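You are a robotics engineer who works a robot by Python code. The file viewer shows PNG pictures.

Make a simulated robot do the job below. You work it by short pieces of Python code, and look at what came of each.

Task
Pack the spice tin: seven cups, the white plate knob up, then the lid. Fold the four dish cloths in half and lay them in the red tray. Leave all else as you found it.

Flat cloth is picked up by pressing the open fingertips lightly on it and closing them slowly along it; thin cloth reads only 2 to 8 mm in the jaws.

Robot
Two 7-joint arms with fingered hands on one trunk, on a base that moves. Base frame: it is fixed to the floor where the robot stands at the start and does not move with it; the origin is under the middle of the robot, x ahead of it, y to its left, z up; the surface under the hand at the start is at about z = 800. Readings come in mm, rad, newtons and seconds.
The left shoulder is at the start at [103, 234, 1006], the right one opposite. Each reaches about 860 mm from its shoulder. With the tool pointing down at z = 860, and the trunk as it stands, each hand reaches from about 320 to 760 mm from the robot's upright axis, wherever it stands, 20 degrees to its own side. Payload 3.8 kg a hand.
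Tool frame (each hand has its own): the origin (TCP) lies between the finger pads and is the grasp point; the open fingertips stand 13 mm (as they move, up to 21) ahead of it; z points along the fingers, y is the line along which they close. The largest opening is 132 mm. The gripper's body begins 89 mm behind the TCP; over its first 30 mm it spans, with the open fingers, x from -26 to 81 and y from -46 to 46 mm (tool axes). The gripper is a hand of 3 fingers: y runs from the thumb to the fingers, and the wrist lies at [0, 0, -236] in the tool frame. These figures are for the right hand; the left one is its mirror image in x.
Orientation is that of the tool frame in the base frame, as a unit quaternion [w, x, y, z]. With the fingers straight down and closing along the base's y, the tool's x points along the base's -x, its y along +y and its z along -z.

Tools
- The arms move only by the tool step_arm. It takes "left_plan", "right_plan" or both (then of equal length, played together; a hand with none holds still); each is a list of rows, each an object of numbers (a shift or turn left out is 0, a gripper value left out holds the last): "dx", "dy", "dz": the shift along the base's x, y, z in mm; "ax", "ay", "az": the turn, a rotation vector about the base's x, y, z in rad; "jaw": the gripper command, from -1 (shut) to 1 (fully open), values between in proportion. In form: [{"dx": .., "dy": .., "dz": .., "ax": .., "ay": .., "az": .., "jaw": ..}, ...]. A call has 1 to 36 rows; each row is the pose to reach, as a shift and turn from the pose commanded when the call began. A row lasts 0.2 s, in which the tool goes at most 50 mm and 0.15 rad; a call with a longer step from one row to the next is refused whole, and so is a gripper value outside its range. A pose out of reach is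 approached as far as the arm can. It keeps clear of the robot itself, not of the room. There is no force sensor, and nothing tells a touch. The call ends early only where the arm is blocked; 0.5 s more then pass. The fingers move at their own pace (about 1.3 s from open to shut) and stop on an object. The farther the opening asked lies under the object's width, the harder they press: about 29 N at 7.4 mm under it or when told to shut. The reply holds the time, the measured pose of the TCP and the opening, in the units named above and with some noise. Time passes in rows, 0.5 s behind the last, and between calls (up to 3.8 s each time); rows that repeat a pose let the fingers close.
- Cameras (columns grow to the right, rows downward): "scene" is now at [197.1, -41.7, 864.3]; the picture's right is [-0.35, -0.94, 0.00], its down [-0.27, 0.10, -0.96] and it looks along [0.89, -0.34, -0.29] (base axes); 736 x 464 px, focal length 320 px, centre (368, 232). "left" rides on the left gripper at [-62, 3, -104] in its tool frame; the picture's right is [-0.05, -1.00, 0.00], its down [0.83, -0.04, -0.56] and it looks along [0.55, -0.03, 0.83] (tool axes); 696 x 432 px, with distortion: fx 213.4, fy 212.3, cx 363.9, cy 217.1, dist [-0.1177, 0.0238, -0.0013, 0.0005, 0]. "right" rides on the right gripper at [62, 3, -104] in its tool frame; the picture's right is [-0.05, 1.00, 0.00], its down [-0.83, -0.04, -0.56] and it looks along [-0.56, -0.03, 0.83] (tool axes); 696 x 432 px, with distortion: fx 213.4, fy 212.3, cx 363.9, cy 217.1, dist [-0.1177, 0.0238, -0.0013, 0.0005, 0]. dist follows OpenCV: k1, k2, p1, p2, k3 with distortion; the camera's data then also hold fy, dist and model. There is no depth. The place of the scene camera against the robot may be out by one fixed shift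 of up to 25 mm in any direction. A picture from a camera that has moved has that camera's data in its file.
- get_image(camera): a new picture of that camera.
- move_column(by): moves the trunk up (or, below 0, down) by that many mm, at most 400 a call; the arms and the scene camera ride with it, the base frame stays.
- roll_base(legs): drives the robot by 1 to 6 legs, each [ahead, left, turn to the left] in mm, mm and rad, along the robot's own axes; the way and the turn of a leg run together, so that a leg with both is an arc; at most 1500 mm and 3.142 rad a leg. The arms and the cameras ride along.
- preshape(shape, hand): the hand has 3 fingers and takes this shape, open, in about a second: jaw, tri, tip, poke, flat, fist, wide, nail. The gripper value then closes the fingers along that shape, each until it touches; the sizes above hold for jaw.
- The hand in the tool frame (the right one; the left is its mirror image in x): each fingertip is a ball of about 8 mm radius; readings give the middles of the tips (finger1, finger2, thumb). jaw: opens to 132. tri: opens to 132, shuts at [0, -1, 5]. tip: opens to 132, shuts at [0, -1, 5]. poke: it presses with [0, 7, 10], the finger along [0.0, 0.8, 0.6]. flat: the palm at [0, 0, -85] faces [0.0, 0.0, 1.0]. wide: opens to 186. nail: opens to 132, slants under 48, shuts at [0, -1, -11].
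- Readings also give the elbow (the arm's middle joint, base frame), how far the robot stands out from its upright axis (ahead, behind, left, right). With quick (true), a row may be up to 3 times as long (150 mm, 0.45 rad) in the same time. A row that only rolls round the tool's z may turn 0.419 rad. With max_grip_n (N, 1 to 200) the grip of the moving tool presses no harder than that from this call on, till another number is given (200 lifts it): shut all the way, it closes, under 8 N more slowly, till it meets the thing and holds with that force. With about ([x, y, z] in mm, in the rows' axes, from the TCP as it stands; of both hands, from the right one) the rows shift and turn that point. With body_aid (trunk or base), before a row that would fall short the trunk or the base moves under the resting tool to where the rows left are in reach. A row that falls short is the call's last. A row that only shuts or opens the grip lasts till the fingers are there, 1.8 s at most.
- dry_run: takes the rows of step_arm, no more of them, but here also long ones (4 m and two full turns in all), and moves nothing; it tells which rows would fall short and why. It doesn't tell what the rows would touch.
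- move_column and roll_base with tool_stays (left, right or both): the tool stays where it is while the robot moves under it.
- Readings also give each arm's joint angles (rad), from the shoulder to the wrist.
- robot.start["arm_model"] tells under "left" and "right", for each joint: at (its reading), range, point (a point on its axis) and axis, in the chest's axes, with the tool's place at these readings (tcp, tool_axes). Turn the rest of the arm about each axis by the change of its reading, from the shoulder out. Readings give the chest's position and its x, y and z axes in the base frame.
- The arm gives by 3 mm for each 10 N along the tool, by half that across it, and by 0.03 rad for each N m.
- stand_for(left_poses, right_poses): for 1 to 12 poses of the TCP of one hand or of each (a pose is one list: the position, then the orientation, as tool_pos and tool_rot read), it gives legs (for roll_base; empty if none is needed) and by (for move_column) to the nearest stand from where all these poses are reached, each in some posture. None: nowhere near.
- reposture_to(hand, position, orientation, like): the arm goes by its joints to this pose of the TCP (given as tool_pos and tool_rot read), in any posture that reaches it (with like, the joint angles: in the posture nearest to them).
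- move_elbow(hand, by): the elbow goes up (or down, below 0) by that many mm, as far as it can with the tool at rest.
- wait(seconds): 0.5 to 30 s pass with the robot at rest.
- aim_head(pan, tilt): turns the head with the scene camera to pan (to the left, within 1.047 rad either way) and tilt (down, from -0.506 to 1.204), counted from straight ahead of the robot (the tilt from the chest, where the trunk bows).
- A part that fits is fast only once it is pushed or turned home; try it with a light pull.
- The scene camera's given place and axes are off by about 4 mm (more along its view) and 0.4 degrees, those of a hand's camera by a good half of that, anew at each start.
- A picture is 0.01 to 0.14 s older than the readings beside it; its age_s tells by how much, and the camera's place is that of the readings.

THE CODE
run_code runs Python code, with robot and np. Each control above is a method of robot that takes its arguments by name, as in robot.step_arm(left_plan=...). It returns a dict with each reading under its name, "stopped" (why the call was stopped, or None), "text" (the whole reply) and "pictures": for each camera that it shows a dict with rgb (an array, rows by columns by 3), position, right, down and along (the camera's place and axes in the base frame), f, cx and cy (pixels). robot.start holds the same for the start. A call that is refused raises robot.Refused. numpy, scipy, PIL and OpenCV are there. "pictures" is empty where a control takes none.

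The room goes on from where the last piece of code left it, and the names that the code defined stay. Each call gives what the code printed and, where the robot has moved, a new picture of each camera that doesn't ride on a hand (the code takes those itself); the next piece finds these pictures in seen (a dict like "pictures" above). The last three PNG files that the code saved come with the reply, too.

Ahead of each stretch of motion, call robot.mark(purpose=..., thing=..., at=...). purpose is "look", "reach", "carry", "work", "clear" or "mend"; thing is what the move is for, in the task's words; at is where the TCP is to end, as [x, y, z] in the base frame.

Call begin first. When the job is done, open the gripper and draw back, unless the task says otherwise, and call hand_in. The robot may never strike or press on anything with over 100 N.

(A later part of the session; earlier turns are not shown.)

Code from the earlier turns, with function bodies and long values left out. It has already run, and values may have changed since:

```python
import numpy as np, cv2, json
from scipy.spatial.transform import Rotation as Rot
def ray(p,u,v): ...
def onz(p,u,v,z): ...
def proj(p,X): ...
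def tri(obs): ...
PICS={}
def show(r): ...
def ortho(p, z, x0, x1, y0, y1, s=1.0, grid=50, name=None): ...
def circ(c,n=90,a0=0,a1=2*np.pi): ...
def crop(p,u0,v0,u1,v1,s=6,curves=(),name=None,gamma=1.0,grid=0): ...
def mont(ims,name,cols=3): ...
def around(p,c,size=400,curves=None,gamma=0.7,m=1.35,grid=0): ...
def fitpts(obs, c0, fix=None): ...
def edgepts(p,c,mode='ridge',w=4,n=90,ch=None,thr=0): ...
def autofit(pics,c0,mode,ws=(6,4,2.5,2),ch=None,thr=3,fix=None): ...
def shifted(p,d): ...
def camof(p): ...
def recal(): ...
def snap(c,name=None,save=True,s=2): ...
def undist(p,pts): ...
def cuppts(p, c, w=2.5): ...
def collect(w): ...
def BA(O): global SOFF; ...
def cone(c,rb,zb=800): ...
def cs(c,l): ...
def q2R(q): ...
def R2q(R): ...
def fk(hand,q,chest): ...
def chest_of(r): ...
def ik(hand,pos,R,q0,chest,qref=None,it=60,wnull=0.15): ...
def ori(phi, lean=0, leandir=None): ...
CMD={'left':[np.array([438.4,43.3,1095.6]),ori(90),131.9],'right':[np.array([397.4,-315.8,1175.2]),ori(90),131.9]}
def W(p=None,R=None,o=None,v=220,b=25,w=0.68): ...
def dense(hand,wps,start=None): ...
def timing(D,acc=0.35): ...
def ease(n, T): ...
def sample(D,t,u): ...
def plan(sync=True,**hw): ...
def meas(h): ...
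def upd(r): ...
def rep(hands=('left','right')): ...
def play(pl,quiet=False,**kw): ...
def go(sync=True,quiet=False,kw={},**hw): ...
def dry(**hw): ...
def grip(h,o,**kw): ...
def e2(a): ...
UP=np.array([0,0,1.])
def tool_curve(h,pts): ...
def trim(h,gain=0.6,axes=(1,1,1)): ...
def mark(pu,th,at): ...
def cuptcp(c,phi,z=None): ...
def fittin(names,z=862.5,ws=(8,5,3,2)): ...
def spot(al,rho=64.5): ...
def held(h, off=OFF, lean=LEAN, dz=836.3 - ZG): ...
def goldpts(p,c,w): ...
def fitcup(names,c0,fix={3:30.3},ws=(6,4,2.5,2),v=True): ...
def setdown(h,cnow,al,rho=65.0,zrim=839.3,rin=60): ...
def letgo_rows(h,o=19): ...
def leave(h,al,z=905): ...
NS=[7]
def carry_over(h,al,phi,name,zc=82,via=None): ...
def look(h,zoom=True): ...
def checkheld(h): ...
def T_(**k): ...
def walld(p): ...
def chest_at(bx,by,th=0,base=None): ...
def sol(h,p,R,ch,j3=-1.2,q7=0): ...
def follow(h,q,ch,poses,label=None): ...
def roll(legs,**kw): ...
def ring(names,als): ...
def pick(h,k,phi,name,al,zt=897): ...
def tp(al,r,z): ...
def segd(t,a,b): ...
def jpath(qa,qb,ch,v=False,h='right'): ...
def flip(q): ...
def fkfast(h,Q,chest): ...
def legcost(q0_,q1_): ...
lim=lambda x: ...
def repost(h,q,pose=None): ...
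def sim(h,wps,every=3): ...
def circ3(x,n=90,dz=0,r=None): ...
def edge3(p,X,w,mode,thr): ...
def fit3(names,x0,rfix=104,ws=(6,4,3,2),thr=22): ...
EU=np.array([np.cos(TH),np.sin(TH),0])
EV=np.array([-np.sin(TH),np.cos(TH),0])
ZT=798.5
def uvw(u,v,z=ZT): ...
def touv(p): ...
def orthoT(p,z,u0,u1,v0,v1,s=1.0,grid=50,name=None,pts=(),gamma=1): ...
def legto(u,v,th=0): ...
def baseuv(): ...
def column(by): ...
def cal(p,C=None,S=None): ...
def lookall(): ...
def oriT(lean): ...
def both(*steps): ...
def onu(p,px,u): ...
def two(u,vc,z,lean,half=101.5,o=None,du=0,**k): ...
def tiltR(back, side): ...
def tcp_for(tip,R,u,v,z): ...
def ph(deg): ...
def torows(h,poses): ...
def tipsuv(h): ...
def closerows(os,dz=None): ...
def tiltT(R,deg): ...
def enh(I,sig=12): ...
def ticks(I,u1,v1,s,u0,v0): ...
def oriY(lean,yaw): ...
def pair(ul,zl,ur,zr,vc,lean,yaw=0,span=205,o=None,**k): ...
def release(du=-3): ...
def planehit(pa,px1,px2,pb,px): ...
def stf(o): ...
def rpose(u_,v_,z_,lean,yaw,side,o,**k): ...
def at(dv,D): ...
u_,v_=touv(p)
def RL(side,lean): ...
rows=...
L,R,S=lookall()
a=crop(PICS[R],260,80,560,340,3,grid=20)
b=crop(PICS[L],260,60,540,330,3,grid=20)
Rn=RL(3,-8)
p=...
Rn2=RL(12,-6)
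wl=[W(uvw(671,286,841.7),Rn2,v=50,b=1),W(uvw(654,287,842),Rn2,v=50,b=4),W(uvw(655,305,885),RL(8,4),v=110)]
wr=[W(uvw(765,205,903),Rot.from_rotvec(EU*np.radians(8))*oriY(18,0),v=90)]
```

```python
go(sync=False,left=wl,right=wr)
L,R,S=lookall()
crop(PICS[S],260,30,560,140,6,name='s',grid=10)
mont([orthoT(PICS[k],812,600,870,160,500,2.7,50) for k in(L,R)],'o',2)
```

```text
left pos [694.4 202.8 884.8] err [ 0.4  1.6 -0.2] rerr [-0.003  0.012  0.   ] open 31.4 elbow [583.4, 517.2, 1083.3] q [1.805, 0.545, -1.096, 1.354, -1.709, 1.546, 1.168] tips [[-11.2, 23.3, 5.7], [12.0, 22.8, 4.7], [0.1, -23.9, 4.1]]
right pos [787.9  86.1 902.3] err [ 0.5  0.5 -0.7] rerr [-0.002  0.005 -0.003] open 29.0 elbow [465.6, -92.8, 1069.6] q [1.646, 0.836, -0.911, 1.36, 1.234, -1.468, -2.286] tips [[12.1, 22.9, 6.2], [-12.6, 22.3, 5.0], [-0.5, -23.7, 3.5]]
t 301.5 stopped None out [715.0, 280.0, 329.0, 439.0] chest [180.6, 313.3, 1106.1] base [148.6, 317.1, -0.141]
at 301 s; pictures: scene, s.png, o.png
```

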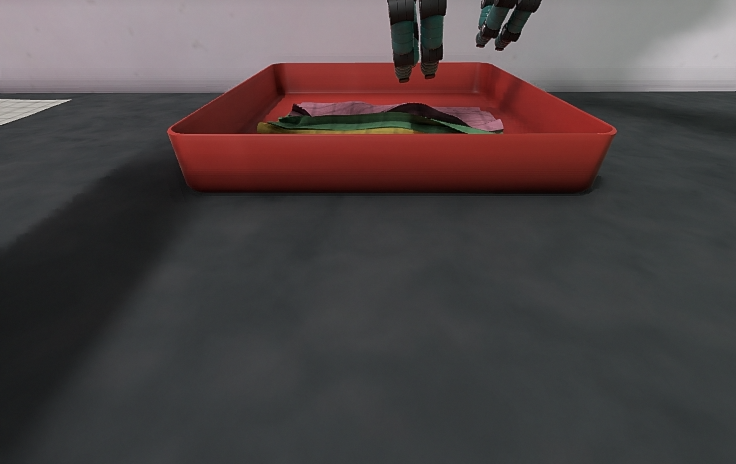

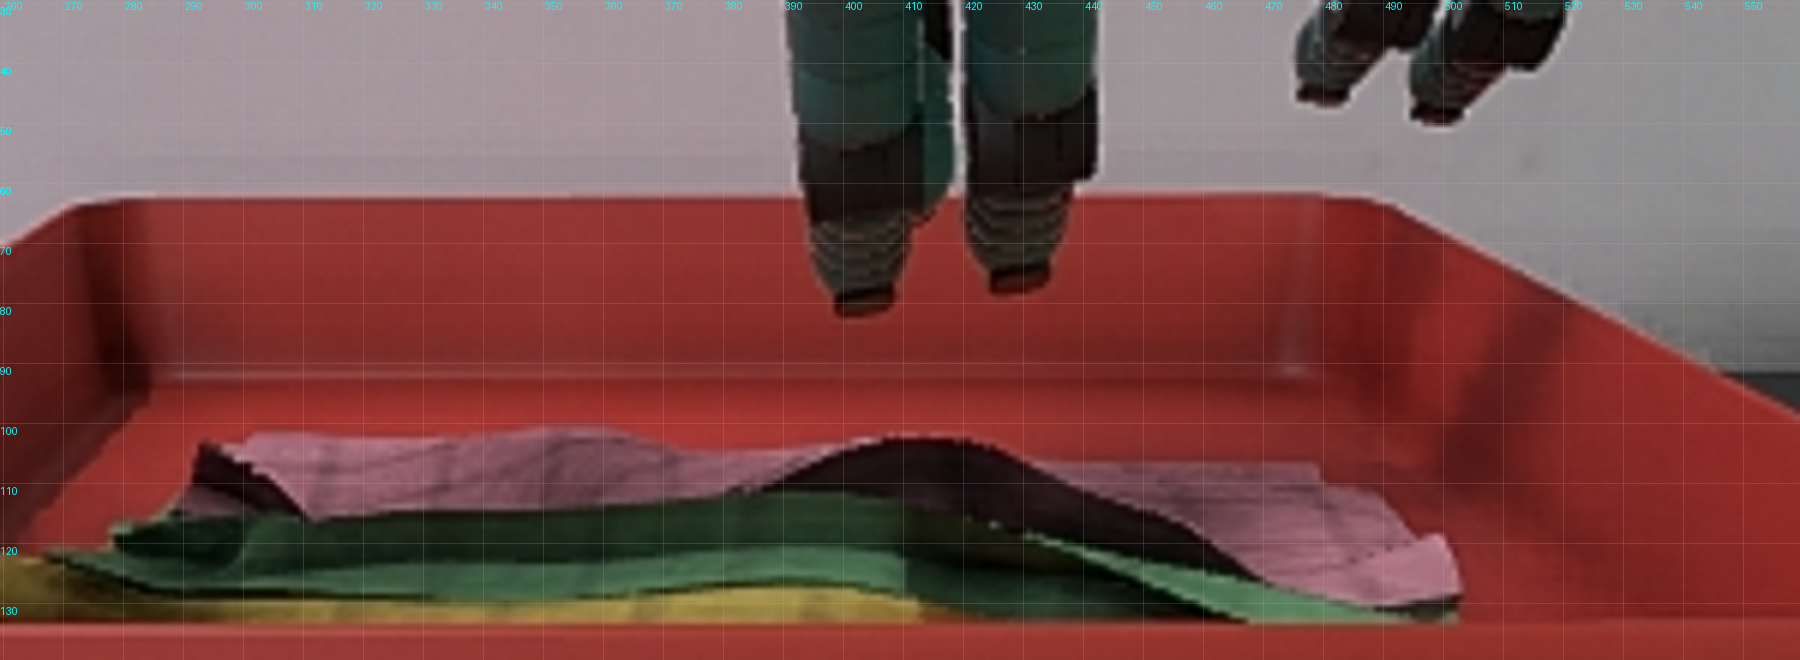

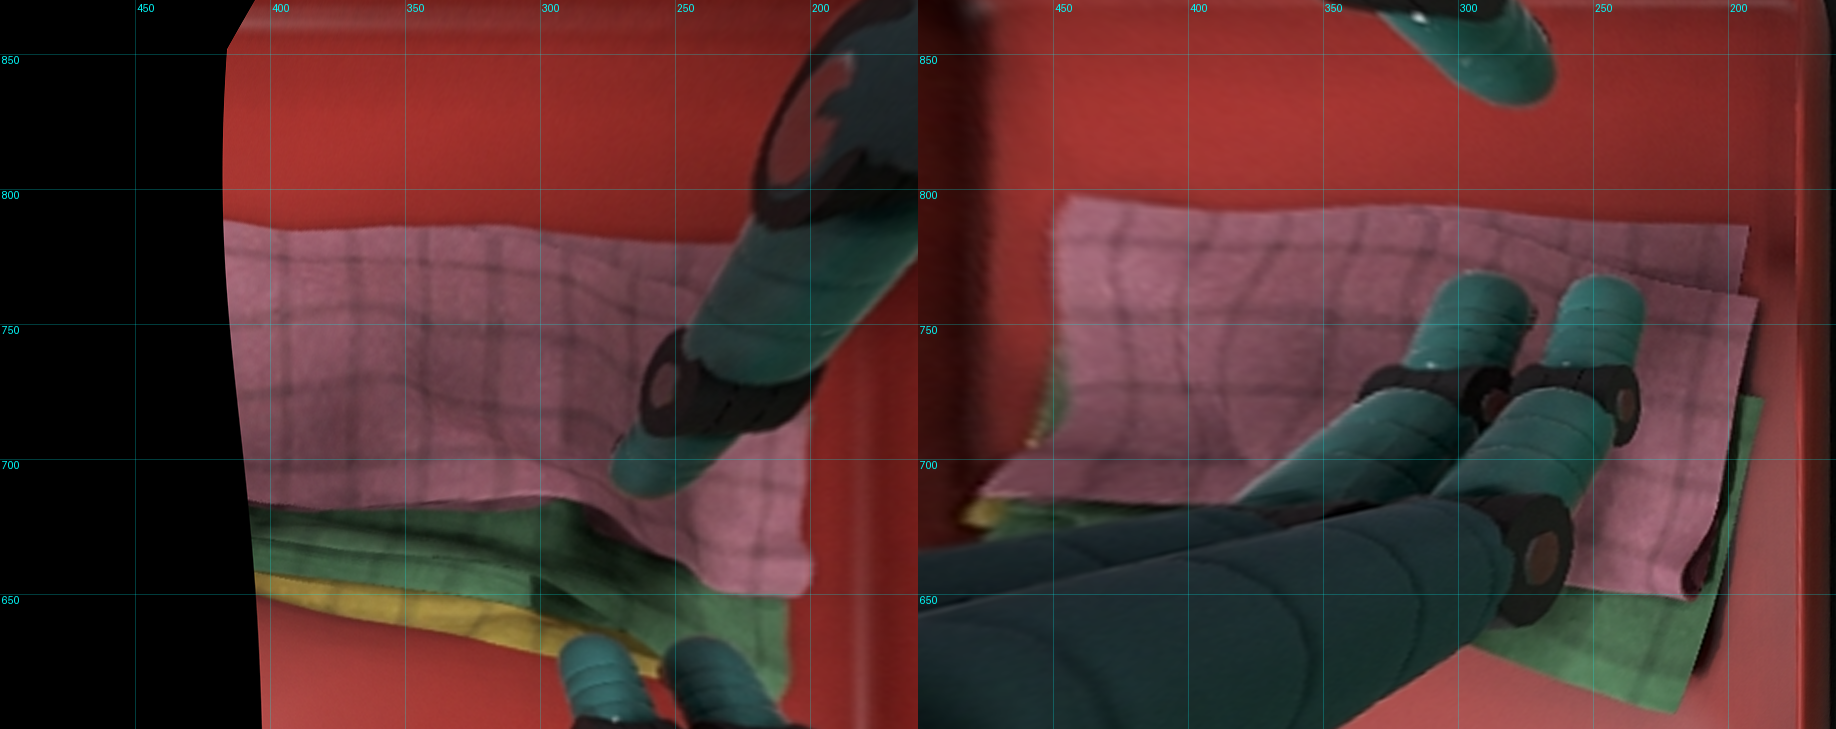

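```python
mark('reach','white dish cloth',uvw(637,955,905))
wl=[W(uvw(808,436,905),oriY(25,0.7),o=44,v=220)]
wr=[W(uvw(810,238,905),oriY(25,0.7),o=44,v=220)]
dry(left=wl,right=wr)
a=orthoT(PICS['L82'],ZT+2,540,903,790,1130,2.5,50); b=orthoT(PICS['R82'],ZT+2,540,903,790,1130,2.5,50); print([k for k in list(PICS)[-75:-55]])
mont([a,b],'o',2)
```

```text
6 rows: every row is in reach
['L78', 'R78', 'S78', 'L79', 'R79', 'S79', 'L80', 'R80', 'S80', 'L81', 'R81', 'S81', 'L82', 'R82', 'S82', 'L83', 'R83', 'S83', 'L84', 'R84']
at 301 s; pictures: scene, o.png
```

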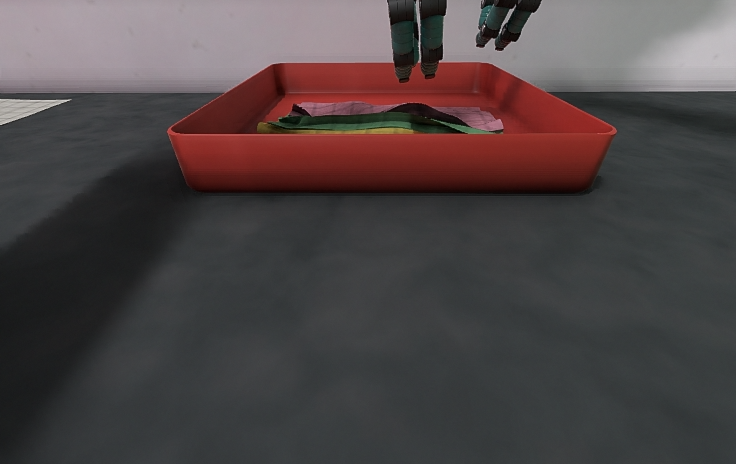

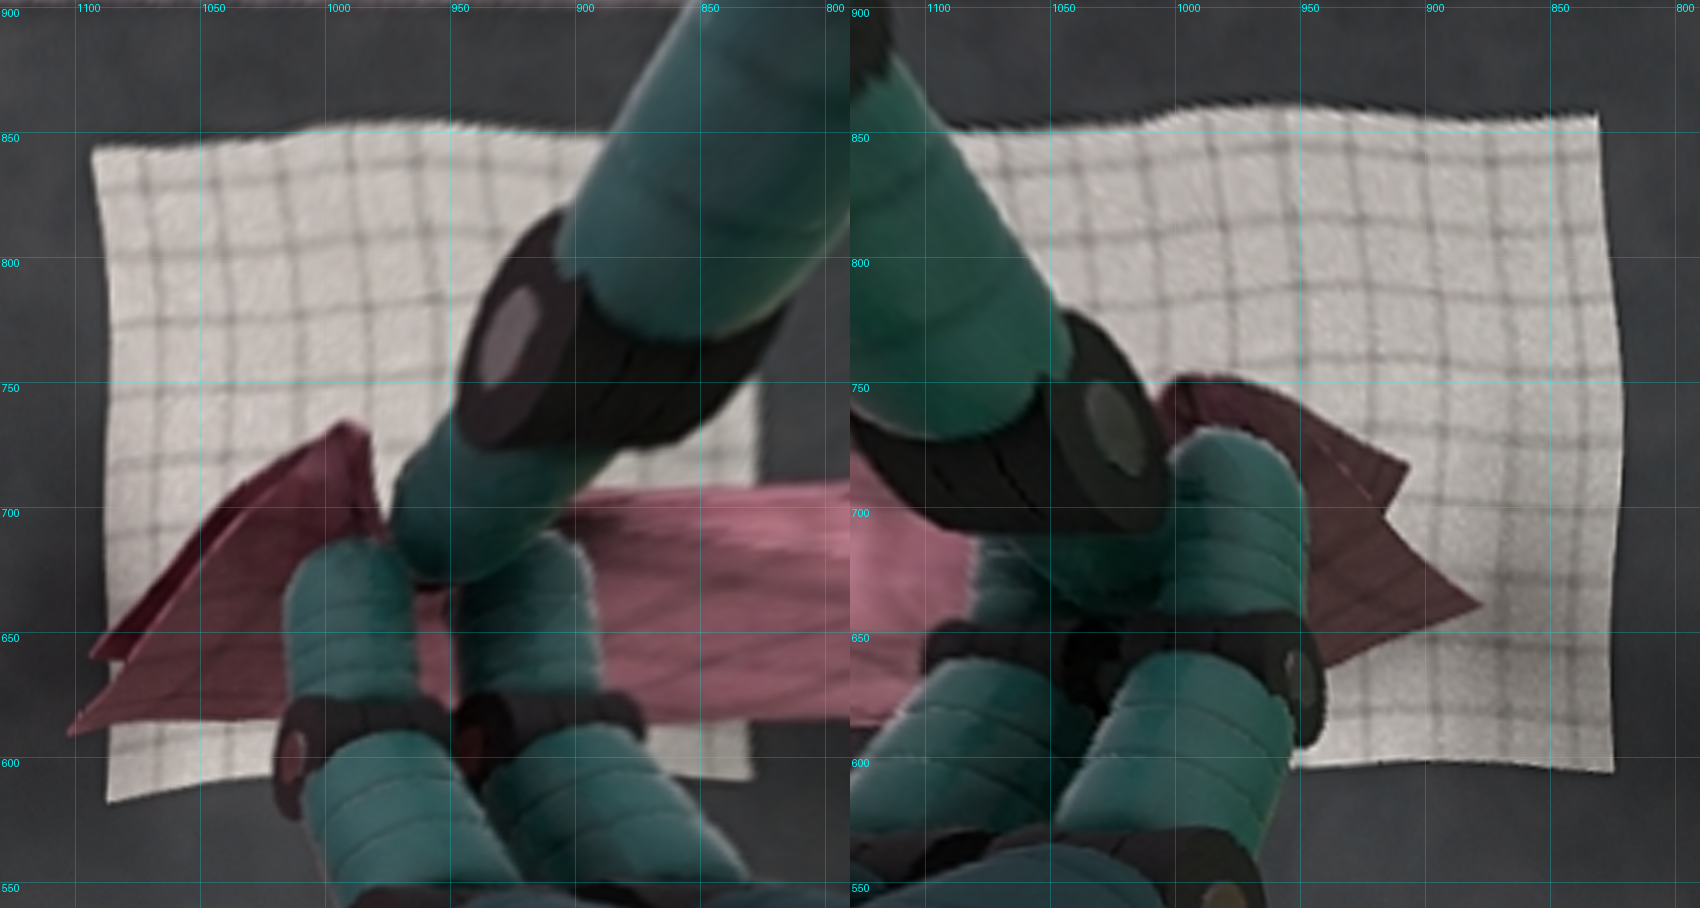

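```python
go(left=wl,right=wr,quiet=True)
L,R,S=lookall()
mont([orthoT(PICS[k],812,600,870,160,500,2.7,50) for k in(L,R)],'o2',2)
l1=legto(-68,700); l2=[0.0,257.0,0.0]
roll([l1,l2])
print(baseuv(),touv(meas('left')[0]),touv(meas('right')[0]))
L,R,S=lookall()
mont([orthoT(PICS[k],ZT+2,500,903,790,1130,2.4,50) for k in(L,R)],'o',2)
```

```text
left pos [795.4 940.7 904.3] err [ 0.   0.  -0.4] rerr [ 0.005  0.016 -0.   ] open 44.1 elbow [514.1, 1189.2, 1103.8] q [1.834, 0.684, -1.173, 1.15, -1.962, 1.36, 0.883] tips [[-12.1, 29.7, 5.1], [11.6, 29.9, 4.9], [-0.2, -31.0, 3.8]]
right pos [765.7 743.5 905.1] err [0.  0.  0.1] rerr [ 0.001  0.003 -0.   ] open 42.5 elbow [423.3, 592.7, 1084.2] q [1.747, 0.675, -1.014, 1.18, 1.058, -1.428, -2.295] tips [[12.4, 29.1, 5.4], [-11.6, 30.0, 6.8], [0.1, -31.1, 3.3]]
t 309.6 stopped None out [755.0, 280.0, 371.0, 381.0] chest [111.2, 948.9, 1108.0] base [81.4, 953.2, -0.155]
[-65.4 954.4  -0.1] [ 642.1231 1051.3114] [642.9415 851.8891]
at 310 s; pictures: scene, o2.png, o.png
```

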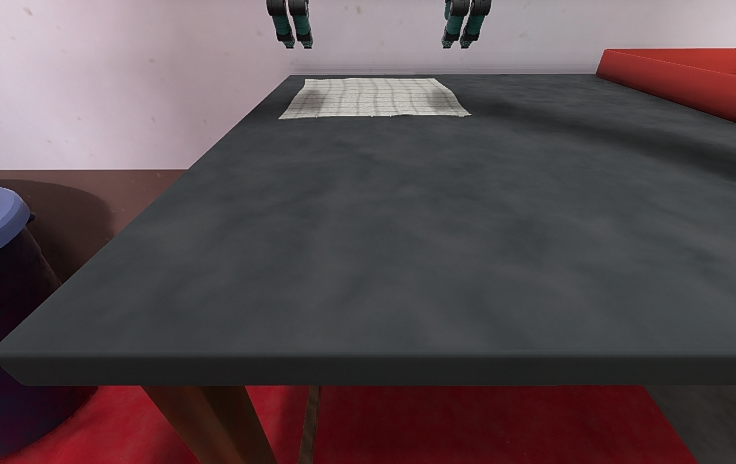

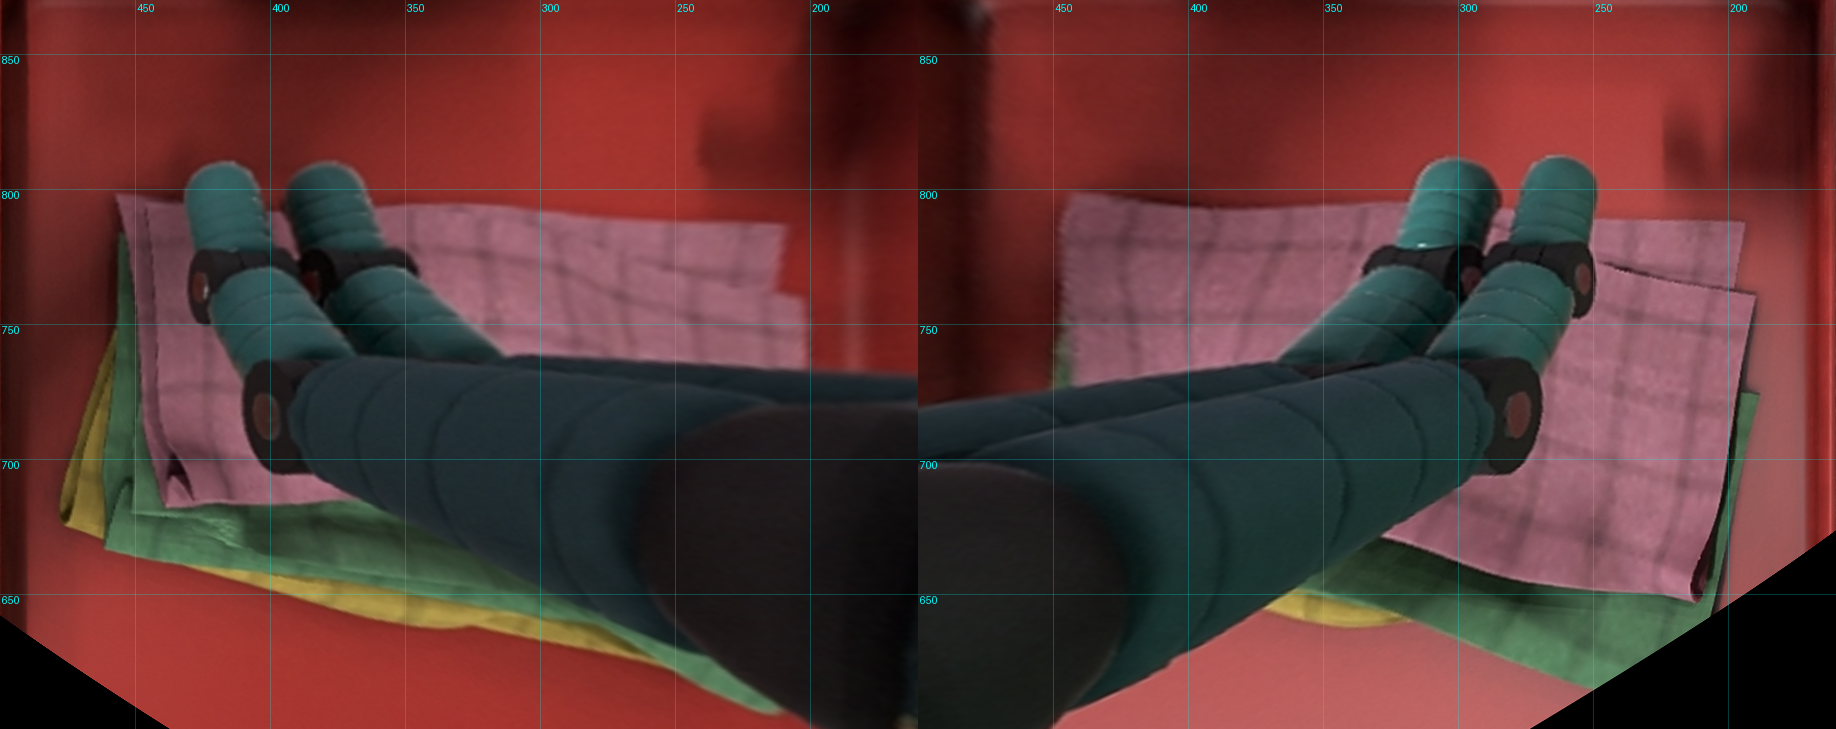

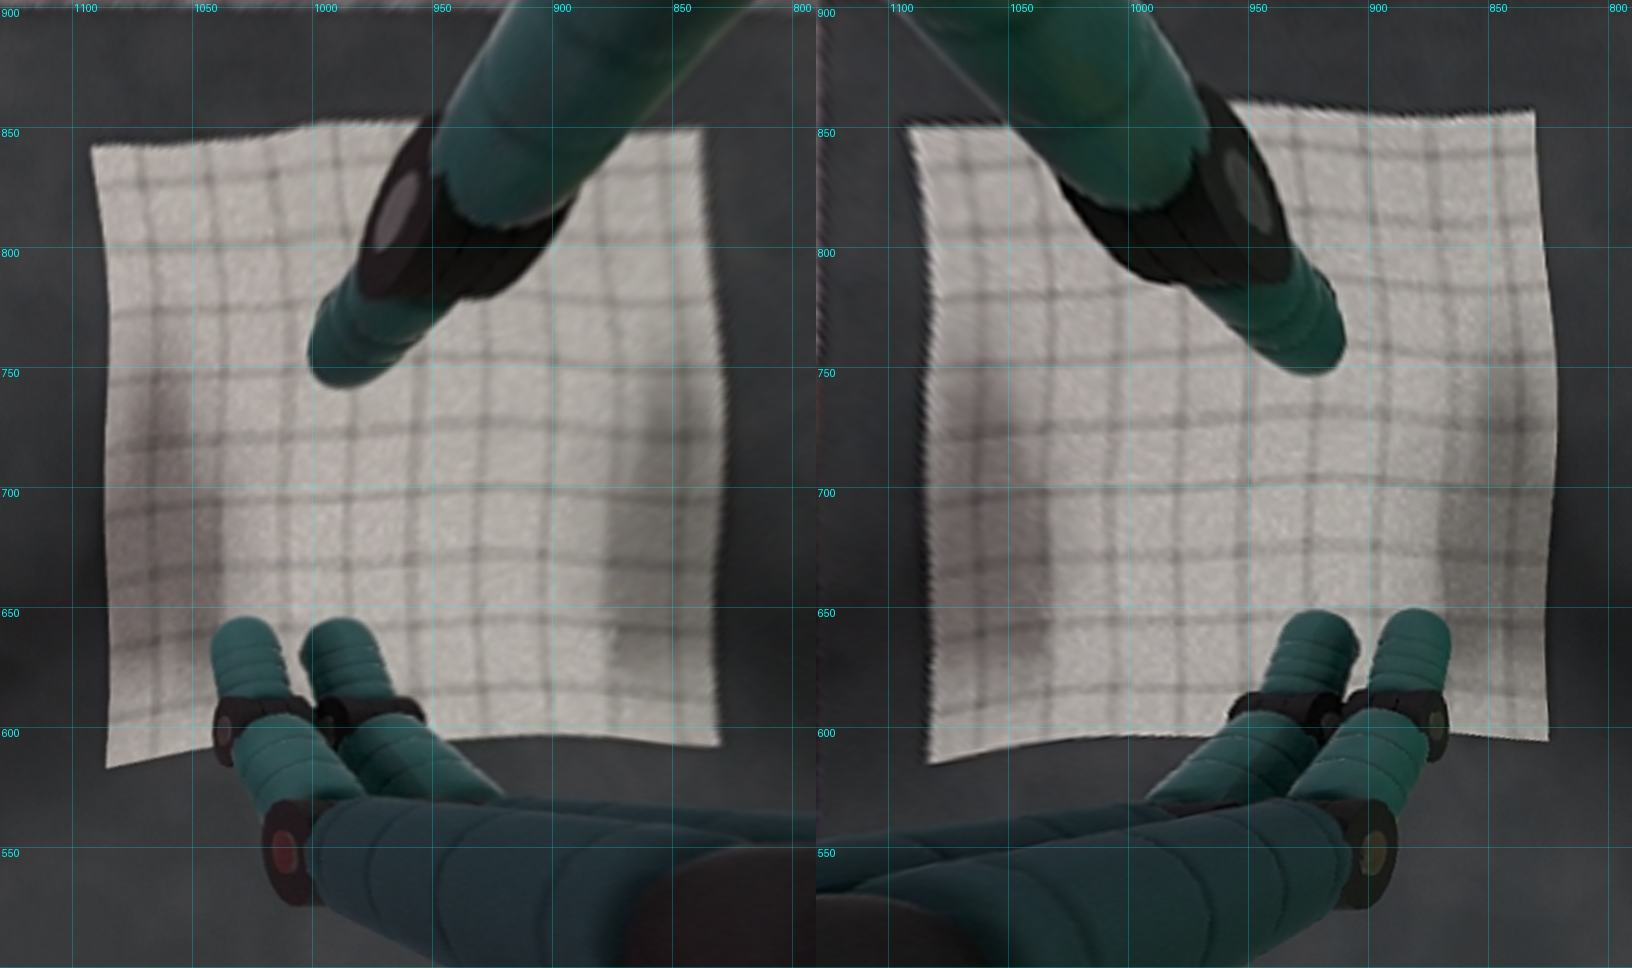

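```python
mark('work','white dish cloth: draw it within reach',uvw(435,956,824))
R25=oriY(25,0)
wl=[W(uvw(637,1054,836),R25,v=150,b=3),W(uvw(637,1054,824.2),R25,v=35,b=0.5),W(uvw(602,1054,824.2),R25,v=60)]
wr=[W(uvw(644,858,836),R25,v=150,b=3),W(uvw(644,858,824),R25,v=35,b=0.5),W(uvw(609,858,824),R25,v=60)]
pl=plan(True,left=wl,right=wr)
for a in pl['left']: print(touv(a[0]).round(1),a[0][2].round(1))
dry(left=wl,right=wr)
```

```text
[ 640.8 1052. ] 887.0
[ 638.6 1053.2] 857.5
[ 637. 1054.] 835.0
[ 637. 1054.] 828.1
[ 631.6 1054. ] 824.2
[ 619.8 1054. ] 824.2
[ 607.9 1054. ] 824.2
[ 602. 1054.] 824.2
8 rows: every row is in reach
at 310 s; pictures: scene
```

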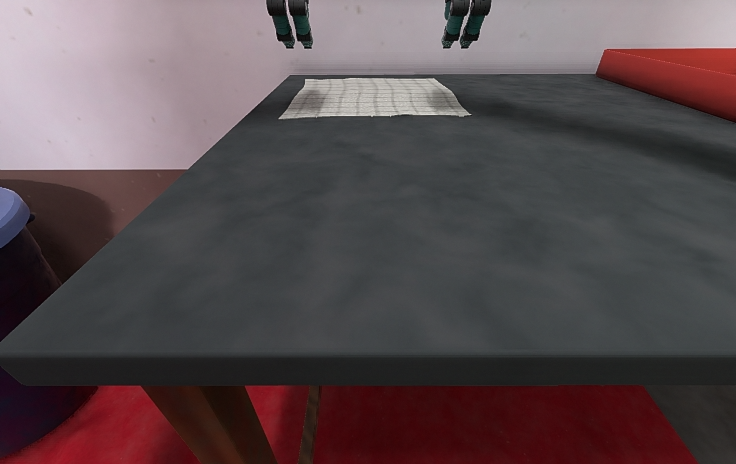

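```python
pl={'left':pl['left'][:4],'right':pl['right'][:4]}
for h,u0,v0,z0 in(('left',637,1054,824.2),('right',644,858,824)):
    pl[h]+= [(uvw(u0-d,v0,z0),R25,44) for d in(0,7,18)]
play(pl)
L,R,S=lookall()
mont([orthoT(PICS[k],ZT+2,500,903,790,1130,2.4,50) for k in(L,R)],'o',2)
```

```text
left pos [773.1 946.3 825. ] err [ 0.1 -0.6  0.8] rerr [ 0.004  0.013 -0.004] open 42.9 elbow [511.3, 1208.9, 1065.3] q [1.7, 0.703, -1.218, 1.269, -2.056, 1.265, 0.984] tips [[-12.5, 28.1, 5.8], [12.6, 28.3, 4.6], [-0.2, -31.0, 3.8]]
right pos [749.1 752.6 824.5] err [-0.8  0.5  0.5] rerr [ 0.002 -0.004  0.   ] open 43.0 elbow [414.3, 587.8, 1035.1] q [1.614, 0.658, -1.054, 1.251, 0.962, -1.333, -2.206] tips [[12.3, 27.6, 3.7], [-12.5, 27.9, 4.5], [0.1, -31.1, 3.3]]
t 311.5 stopped None out [737.0, 280.0, 386.0, 386.0] chest [111.1, 948.8, 1108.1] base [81.4, 953.3, -0.155]
at 311 s; pictures: scene, o.png
```

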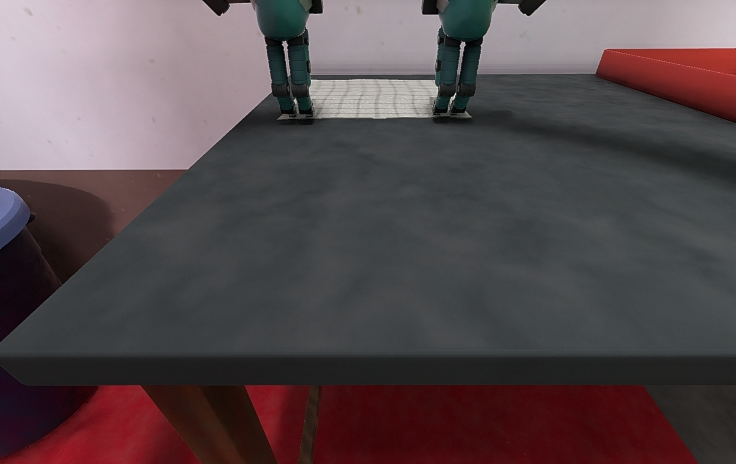

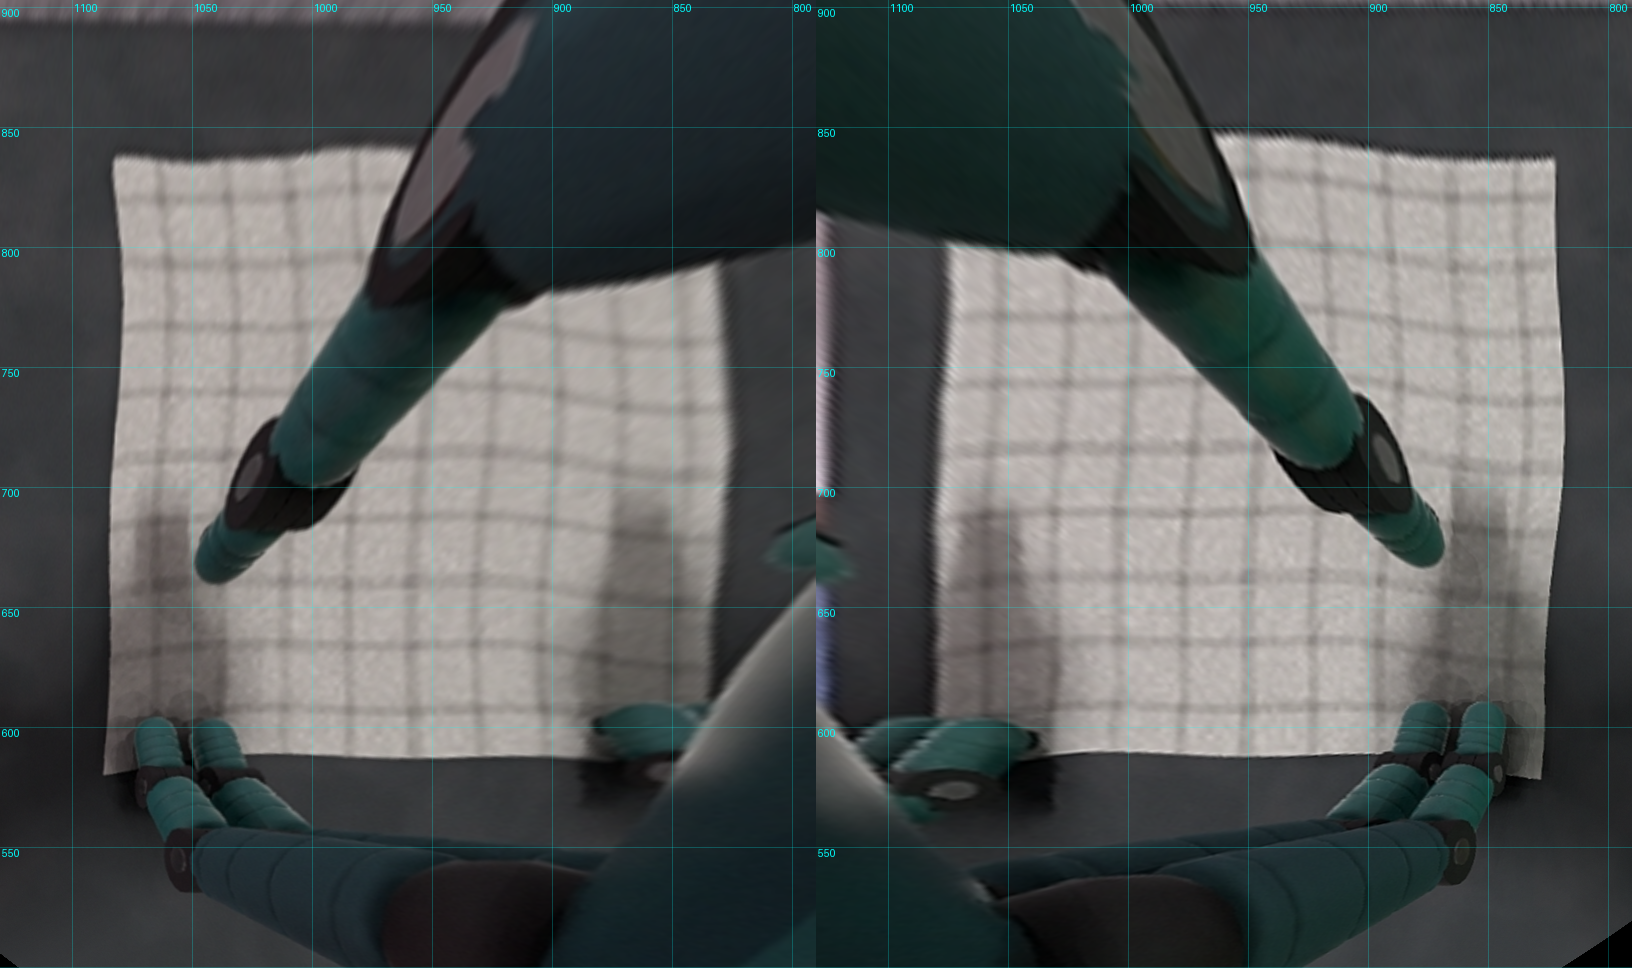

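```python
print(tipsuv('left'),tipsuv('right'))
mont([crop(PICS[L],240,130,400,260,6),crop(PICS[R],340,130,500,260,6),crop(PICS[R],340,320,460,380,8),crop(PICS[L],290,310,410,370,8)],'c',2)
```

```text
[[ 596.0291 1066.0534  808.2066]
 [ 595.2601 1040.9542  809.1706]
 [ 649.0595 1053.504   834.2526]] [[601.7574 846.07   809.3619]
 [601.8182 870.872  808.5692]
 [654.6858 858.2284 834.7676]]
at 311 s; pictures: c.png
```

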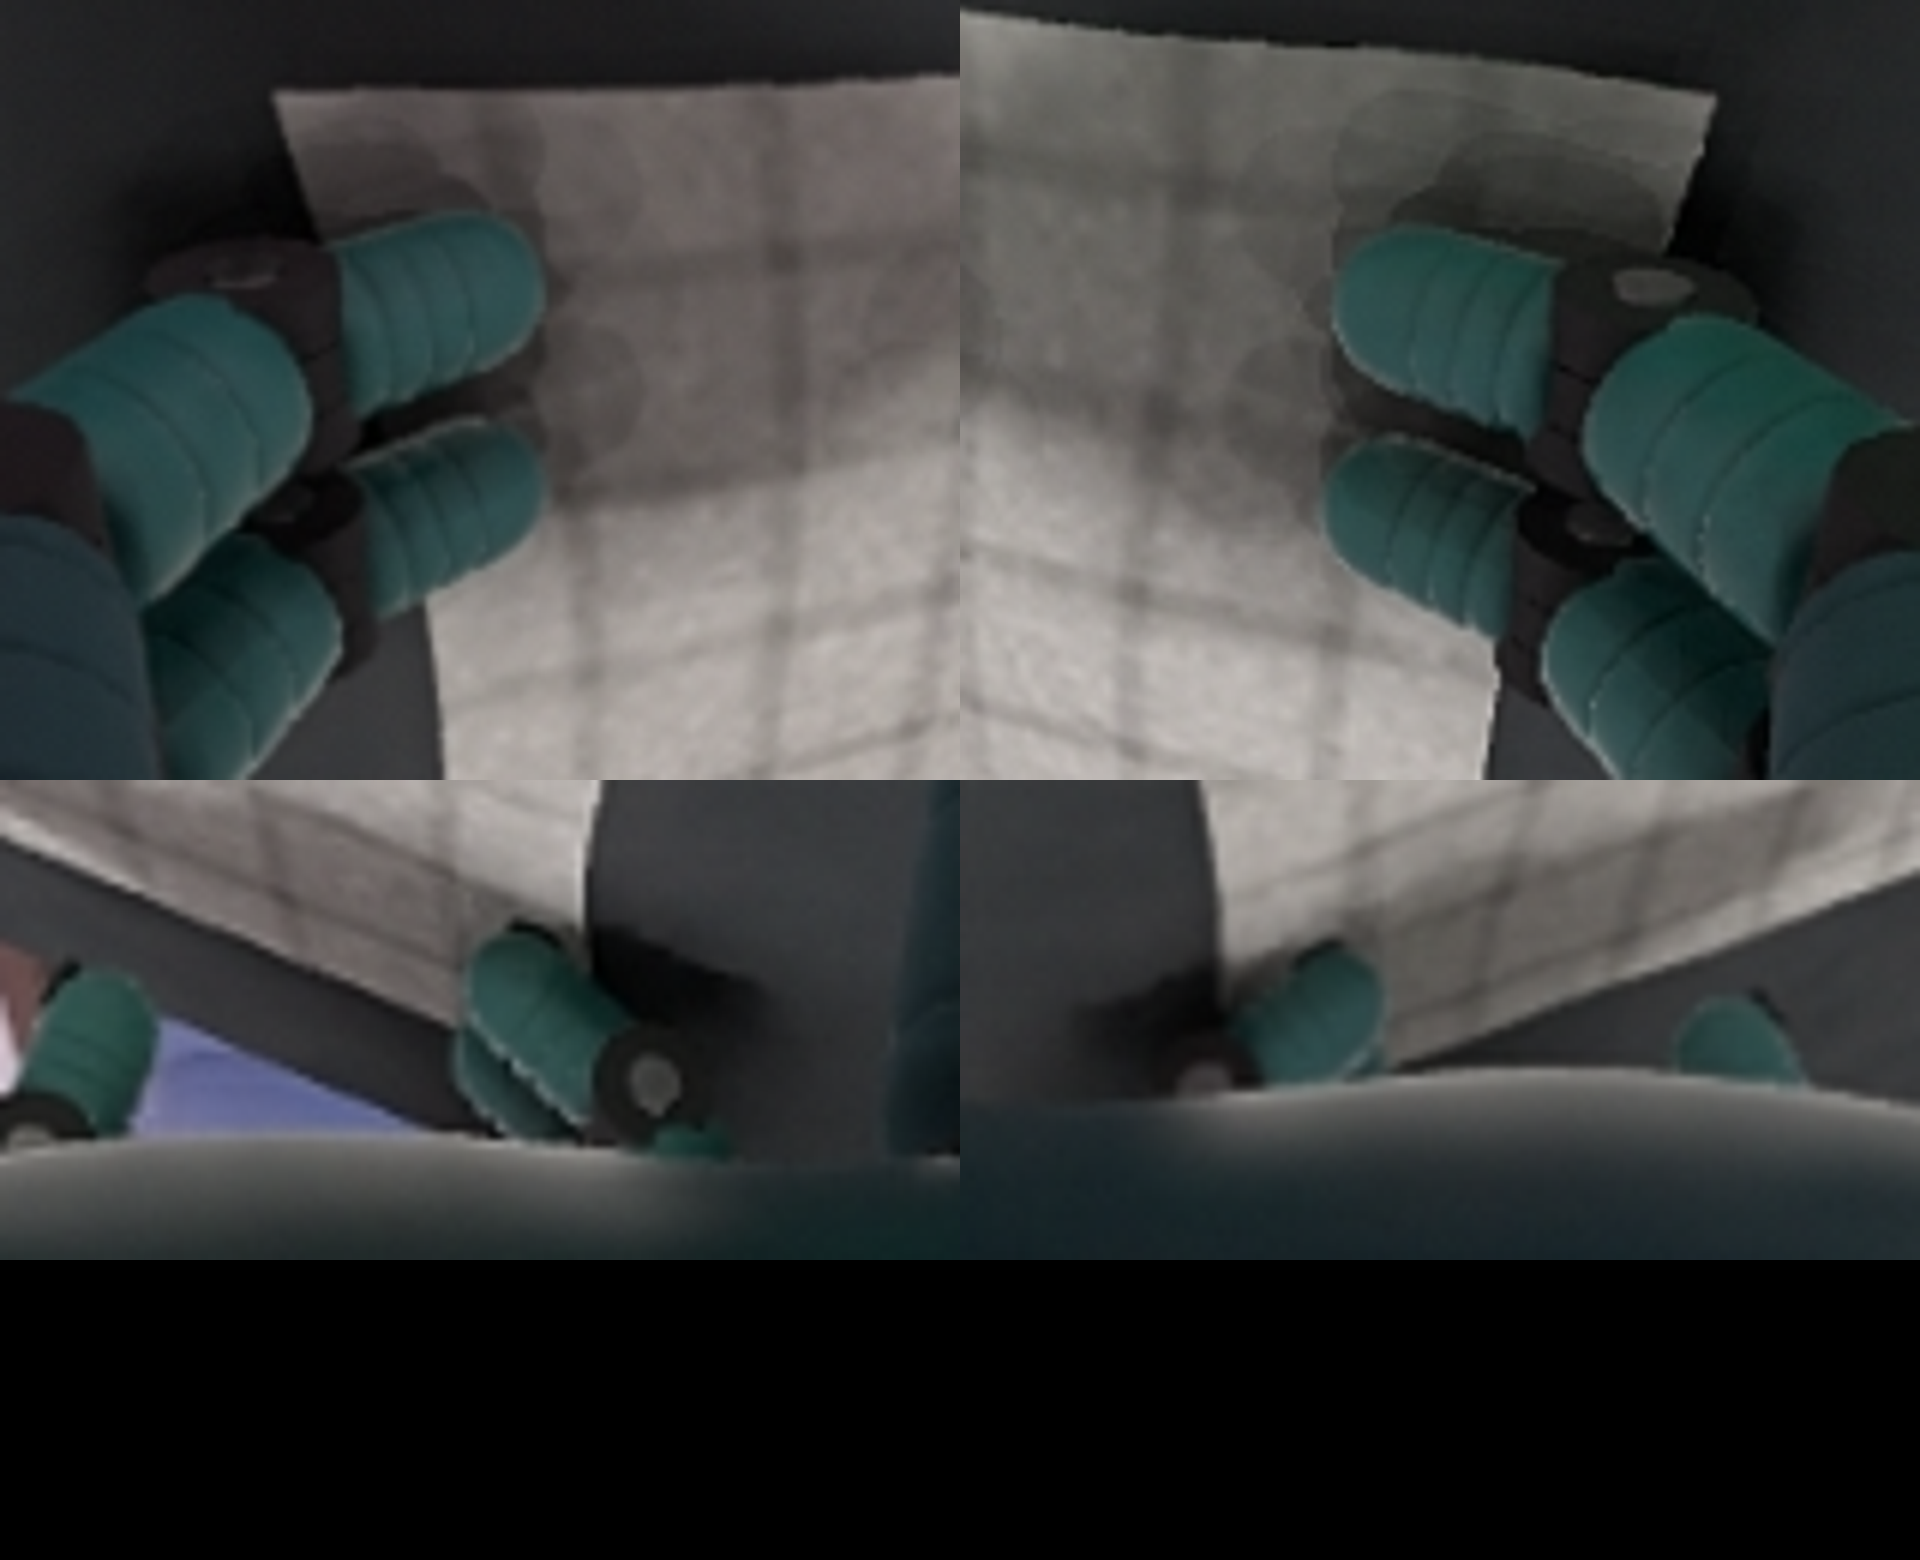

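```python
pl={}
for h,dz,ds in(('left',-1.6,(0,8,22)),('right',-1.0,(0,6,16))):
    p,Rr_,o=CMD[h]; pl[h]=[(p+UP*dz-EU*d,Rr_,44) for d in ds]
play(pl)
L,R,S=lookall(); print(tipsuv('left'),tipsuv('right'))
mont([orthoT(PICS[k],ZT+2,500,903,790,1130,2.4,50) for k in(L,R)],'o',2)
```

```text
left pos [752.  951.2 825.2] err [0.8 0.9 2.6] rerr [ 0.001  0.01  -0.003] open 42.3 elbow [506.4, 1222.8, 1062.8] q [1.679, 0.747, -1.22, 1.393, -2.079, 1.288, 1.058] tips [[-12.5, 28.1, 5.8], [11.5, 27.7, 4.6], [-0.2, -31.0, 3.8]]
right pos [734.9 754.8 826.3] err [0.8 0.2 3.3] rerr [ 0.001 -0.006 -0.001] open 42.4 elbow [406.1, 577.8, 1035.0] q [1.595, 0.686, -1.052, 1.337, 0.949, -1.356, -2.157] tips [[12.2, 28.9, 4.9], [-12.5, 27.9, 4.5], [0.1, -31.1, 3.3]]
t 312.6 stopped None out [722.0, 280.0, 399.0, 396.0] chest [111.0, 948.8, 1108.2] base [81.5, 953.3, -0.155]
[[ 574.4741 1067.6034  808.295 ]
 [ 574.2697 1043.6051  809.5743]
 [ 627.4276 1055.1661  834.5503]] [[586.7315 846.2022 809.4915]
 [587.4991 870.8999 810.3163]
 [640.298  858.1876 836.6199]]
at 313 s; pictures: scene, o.png
```

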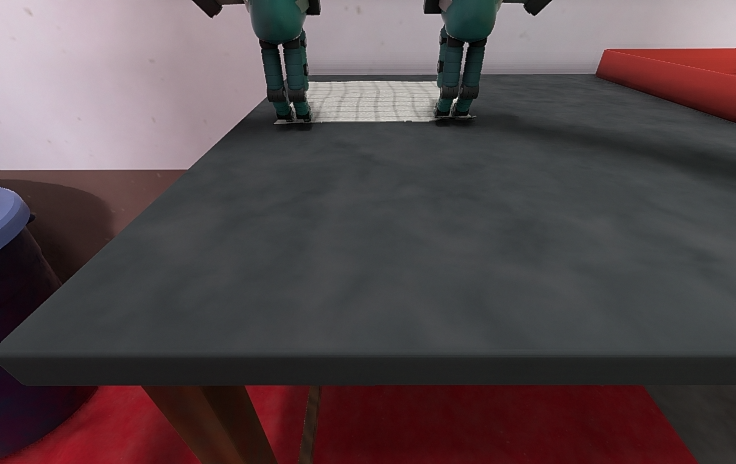

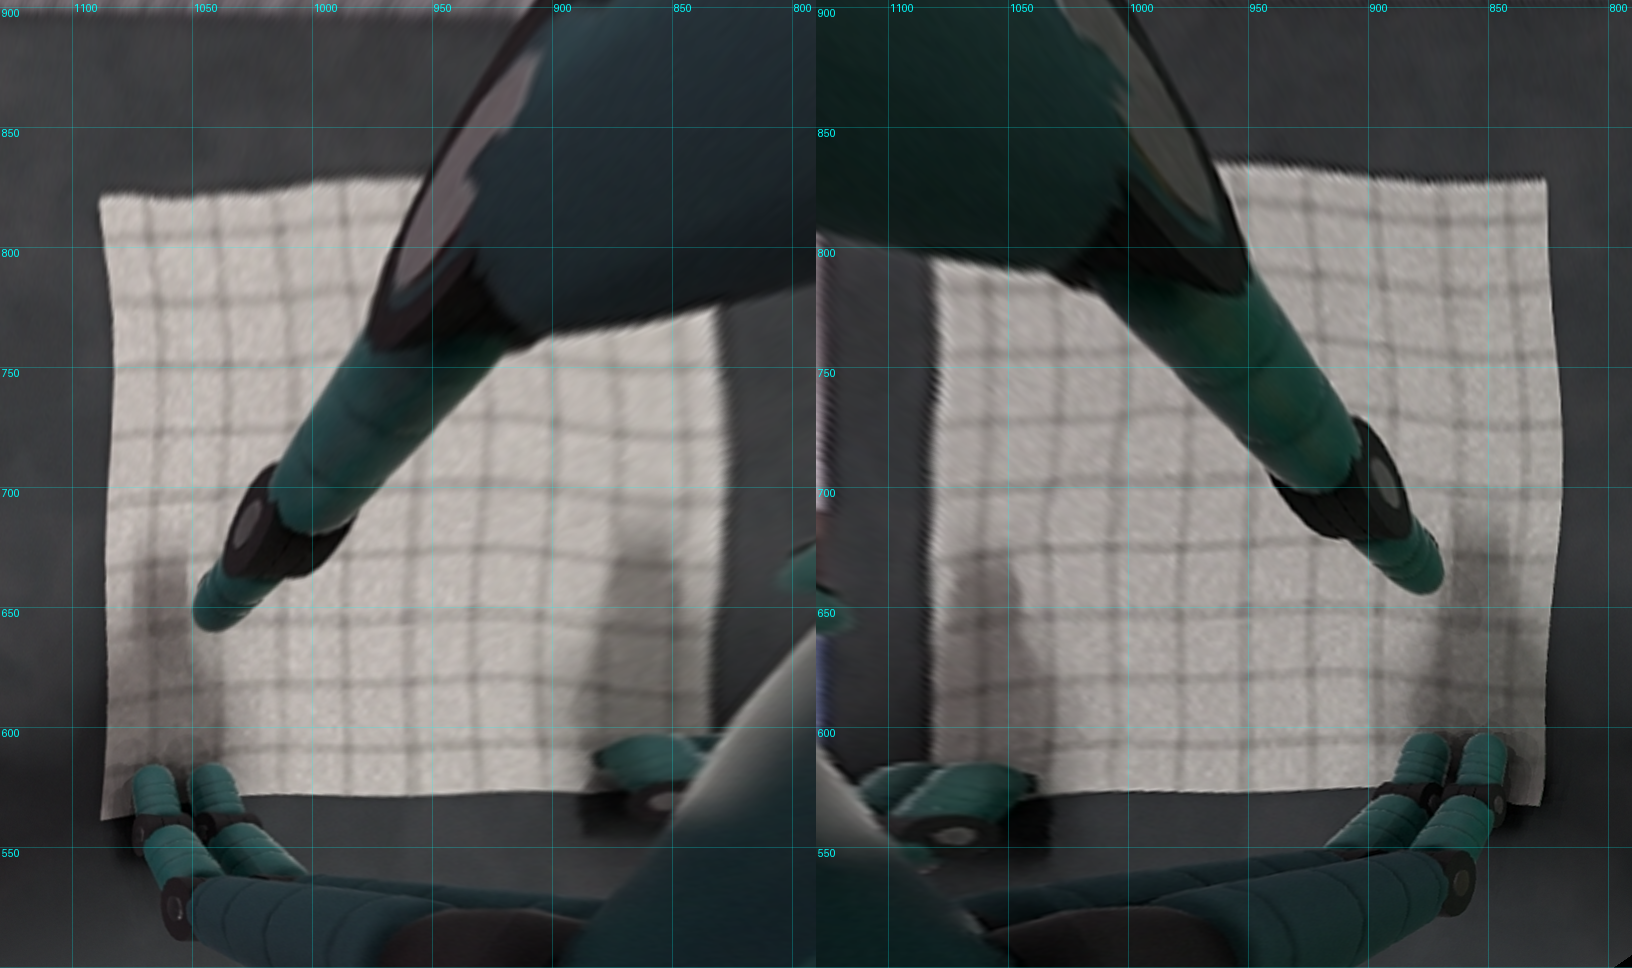

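```python
n=NS[0]
mont([crop(PICS['L%d'%(n-1)],260,130,400,250,6,grid=10),crop(PICS['R%d'%(n-1)],350,130,490,250,6,grid=10),crop(PICS[L],260,130,400,250,6,grid=10),crop(PICS[R],350,130,490,250,6,grid=10)],'c',2)
```

```text
at 313 s; pictures: c.png
```

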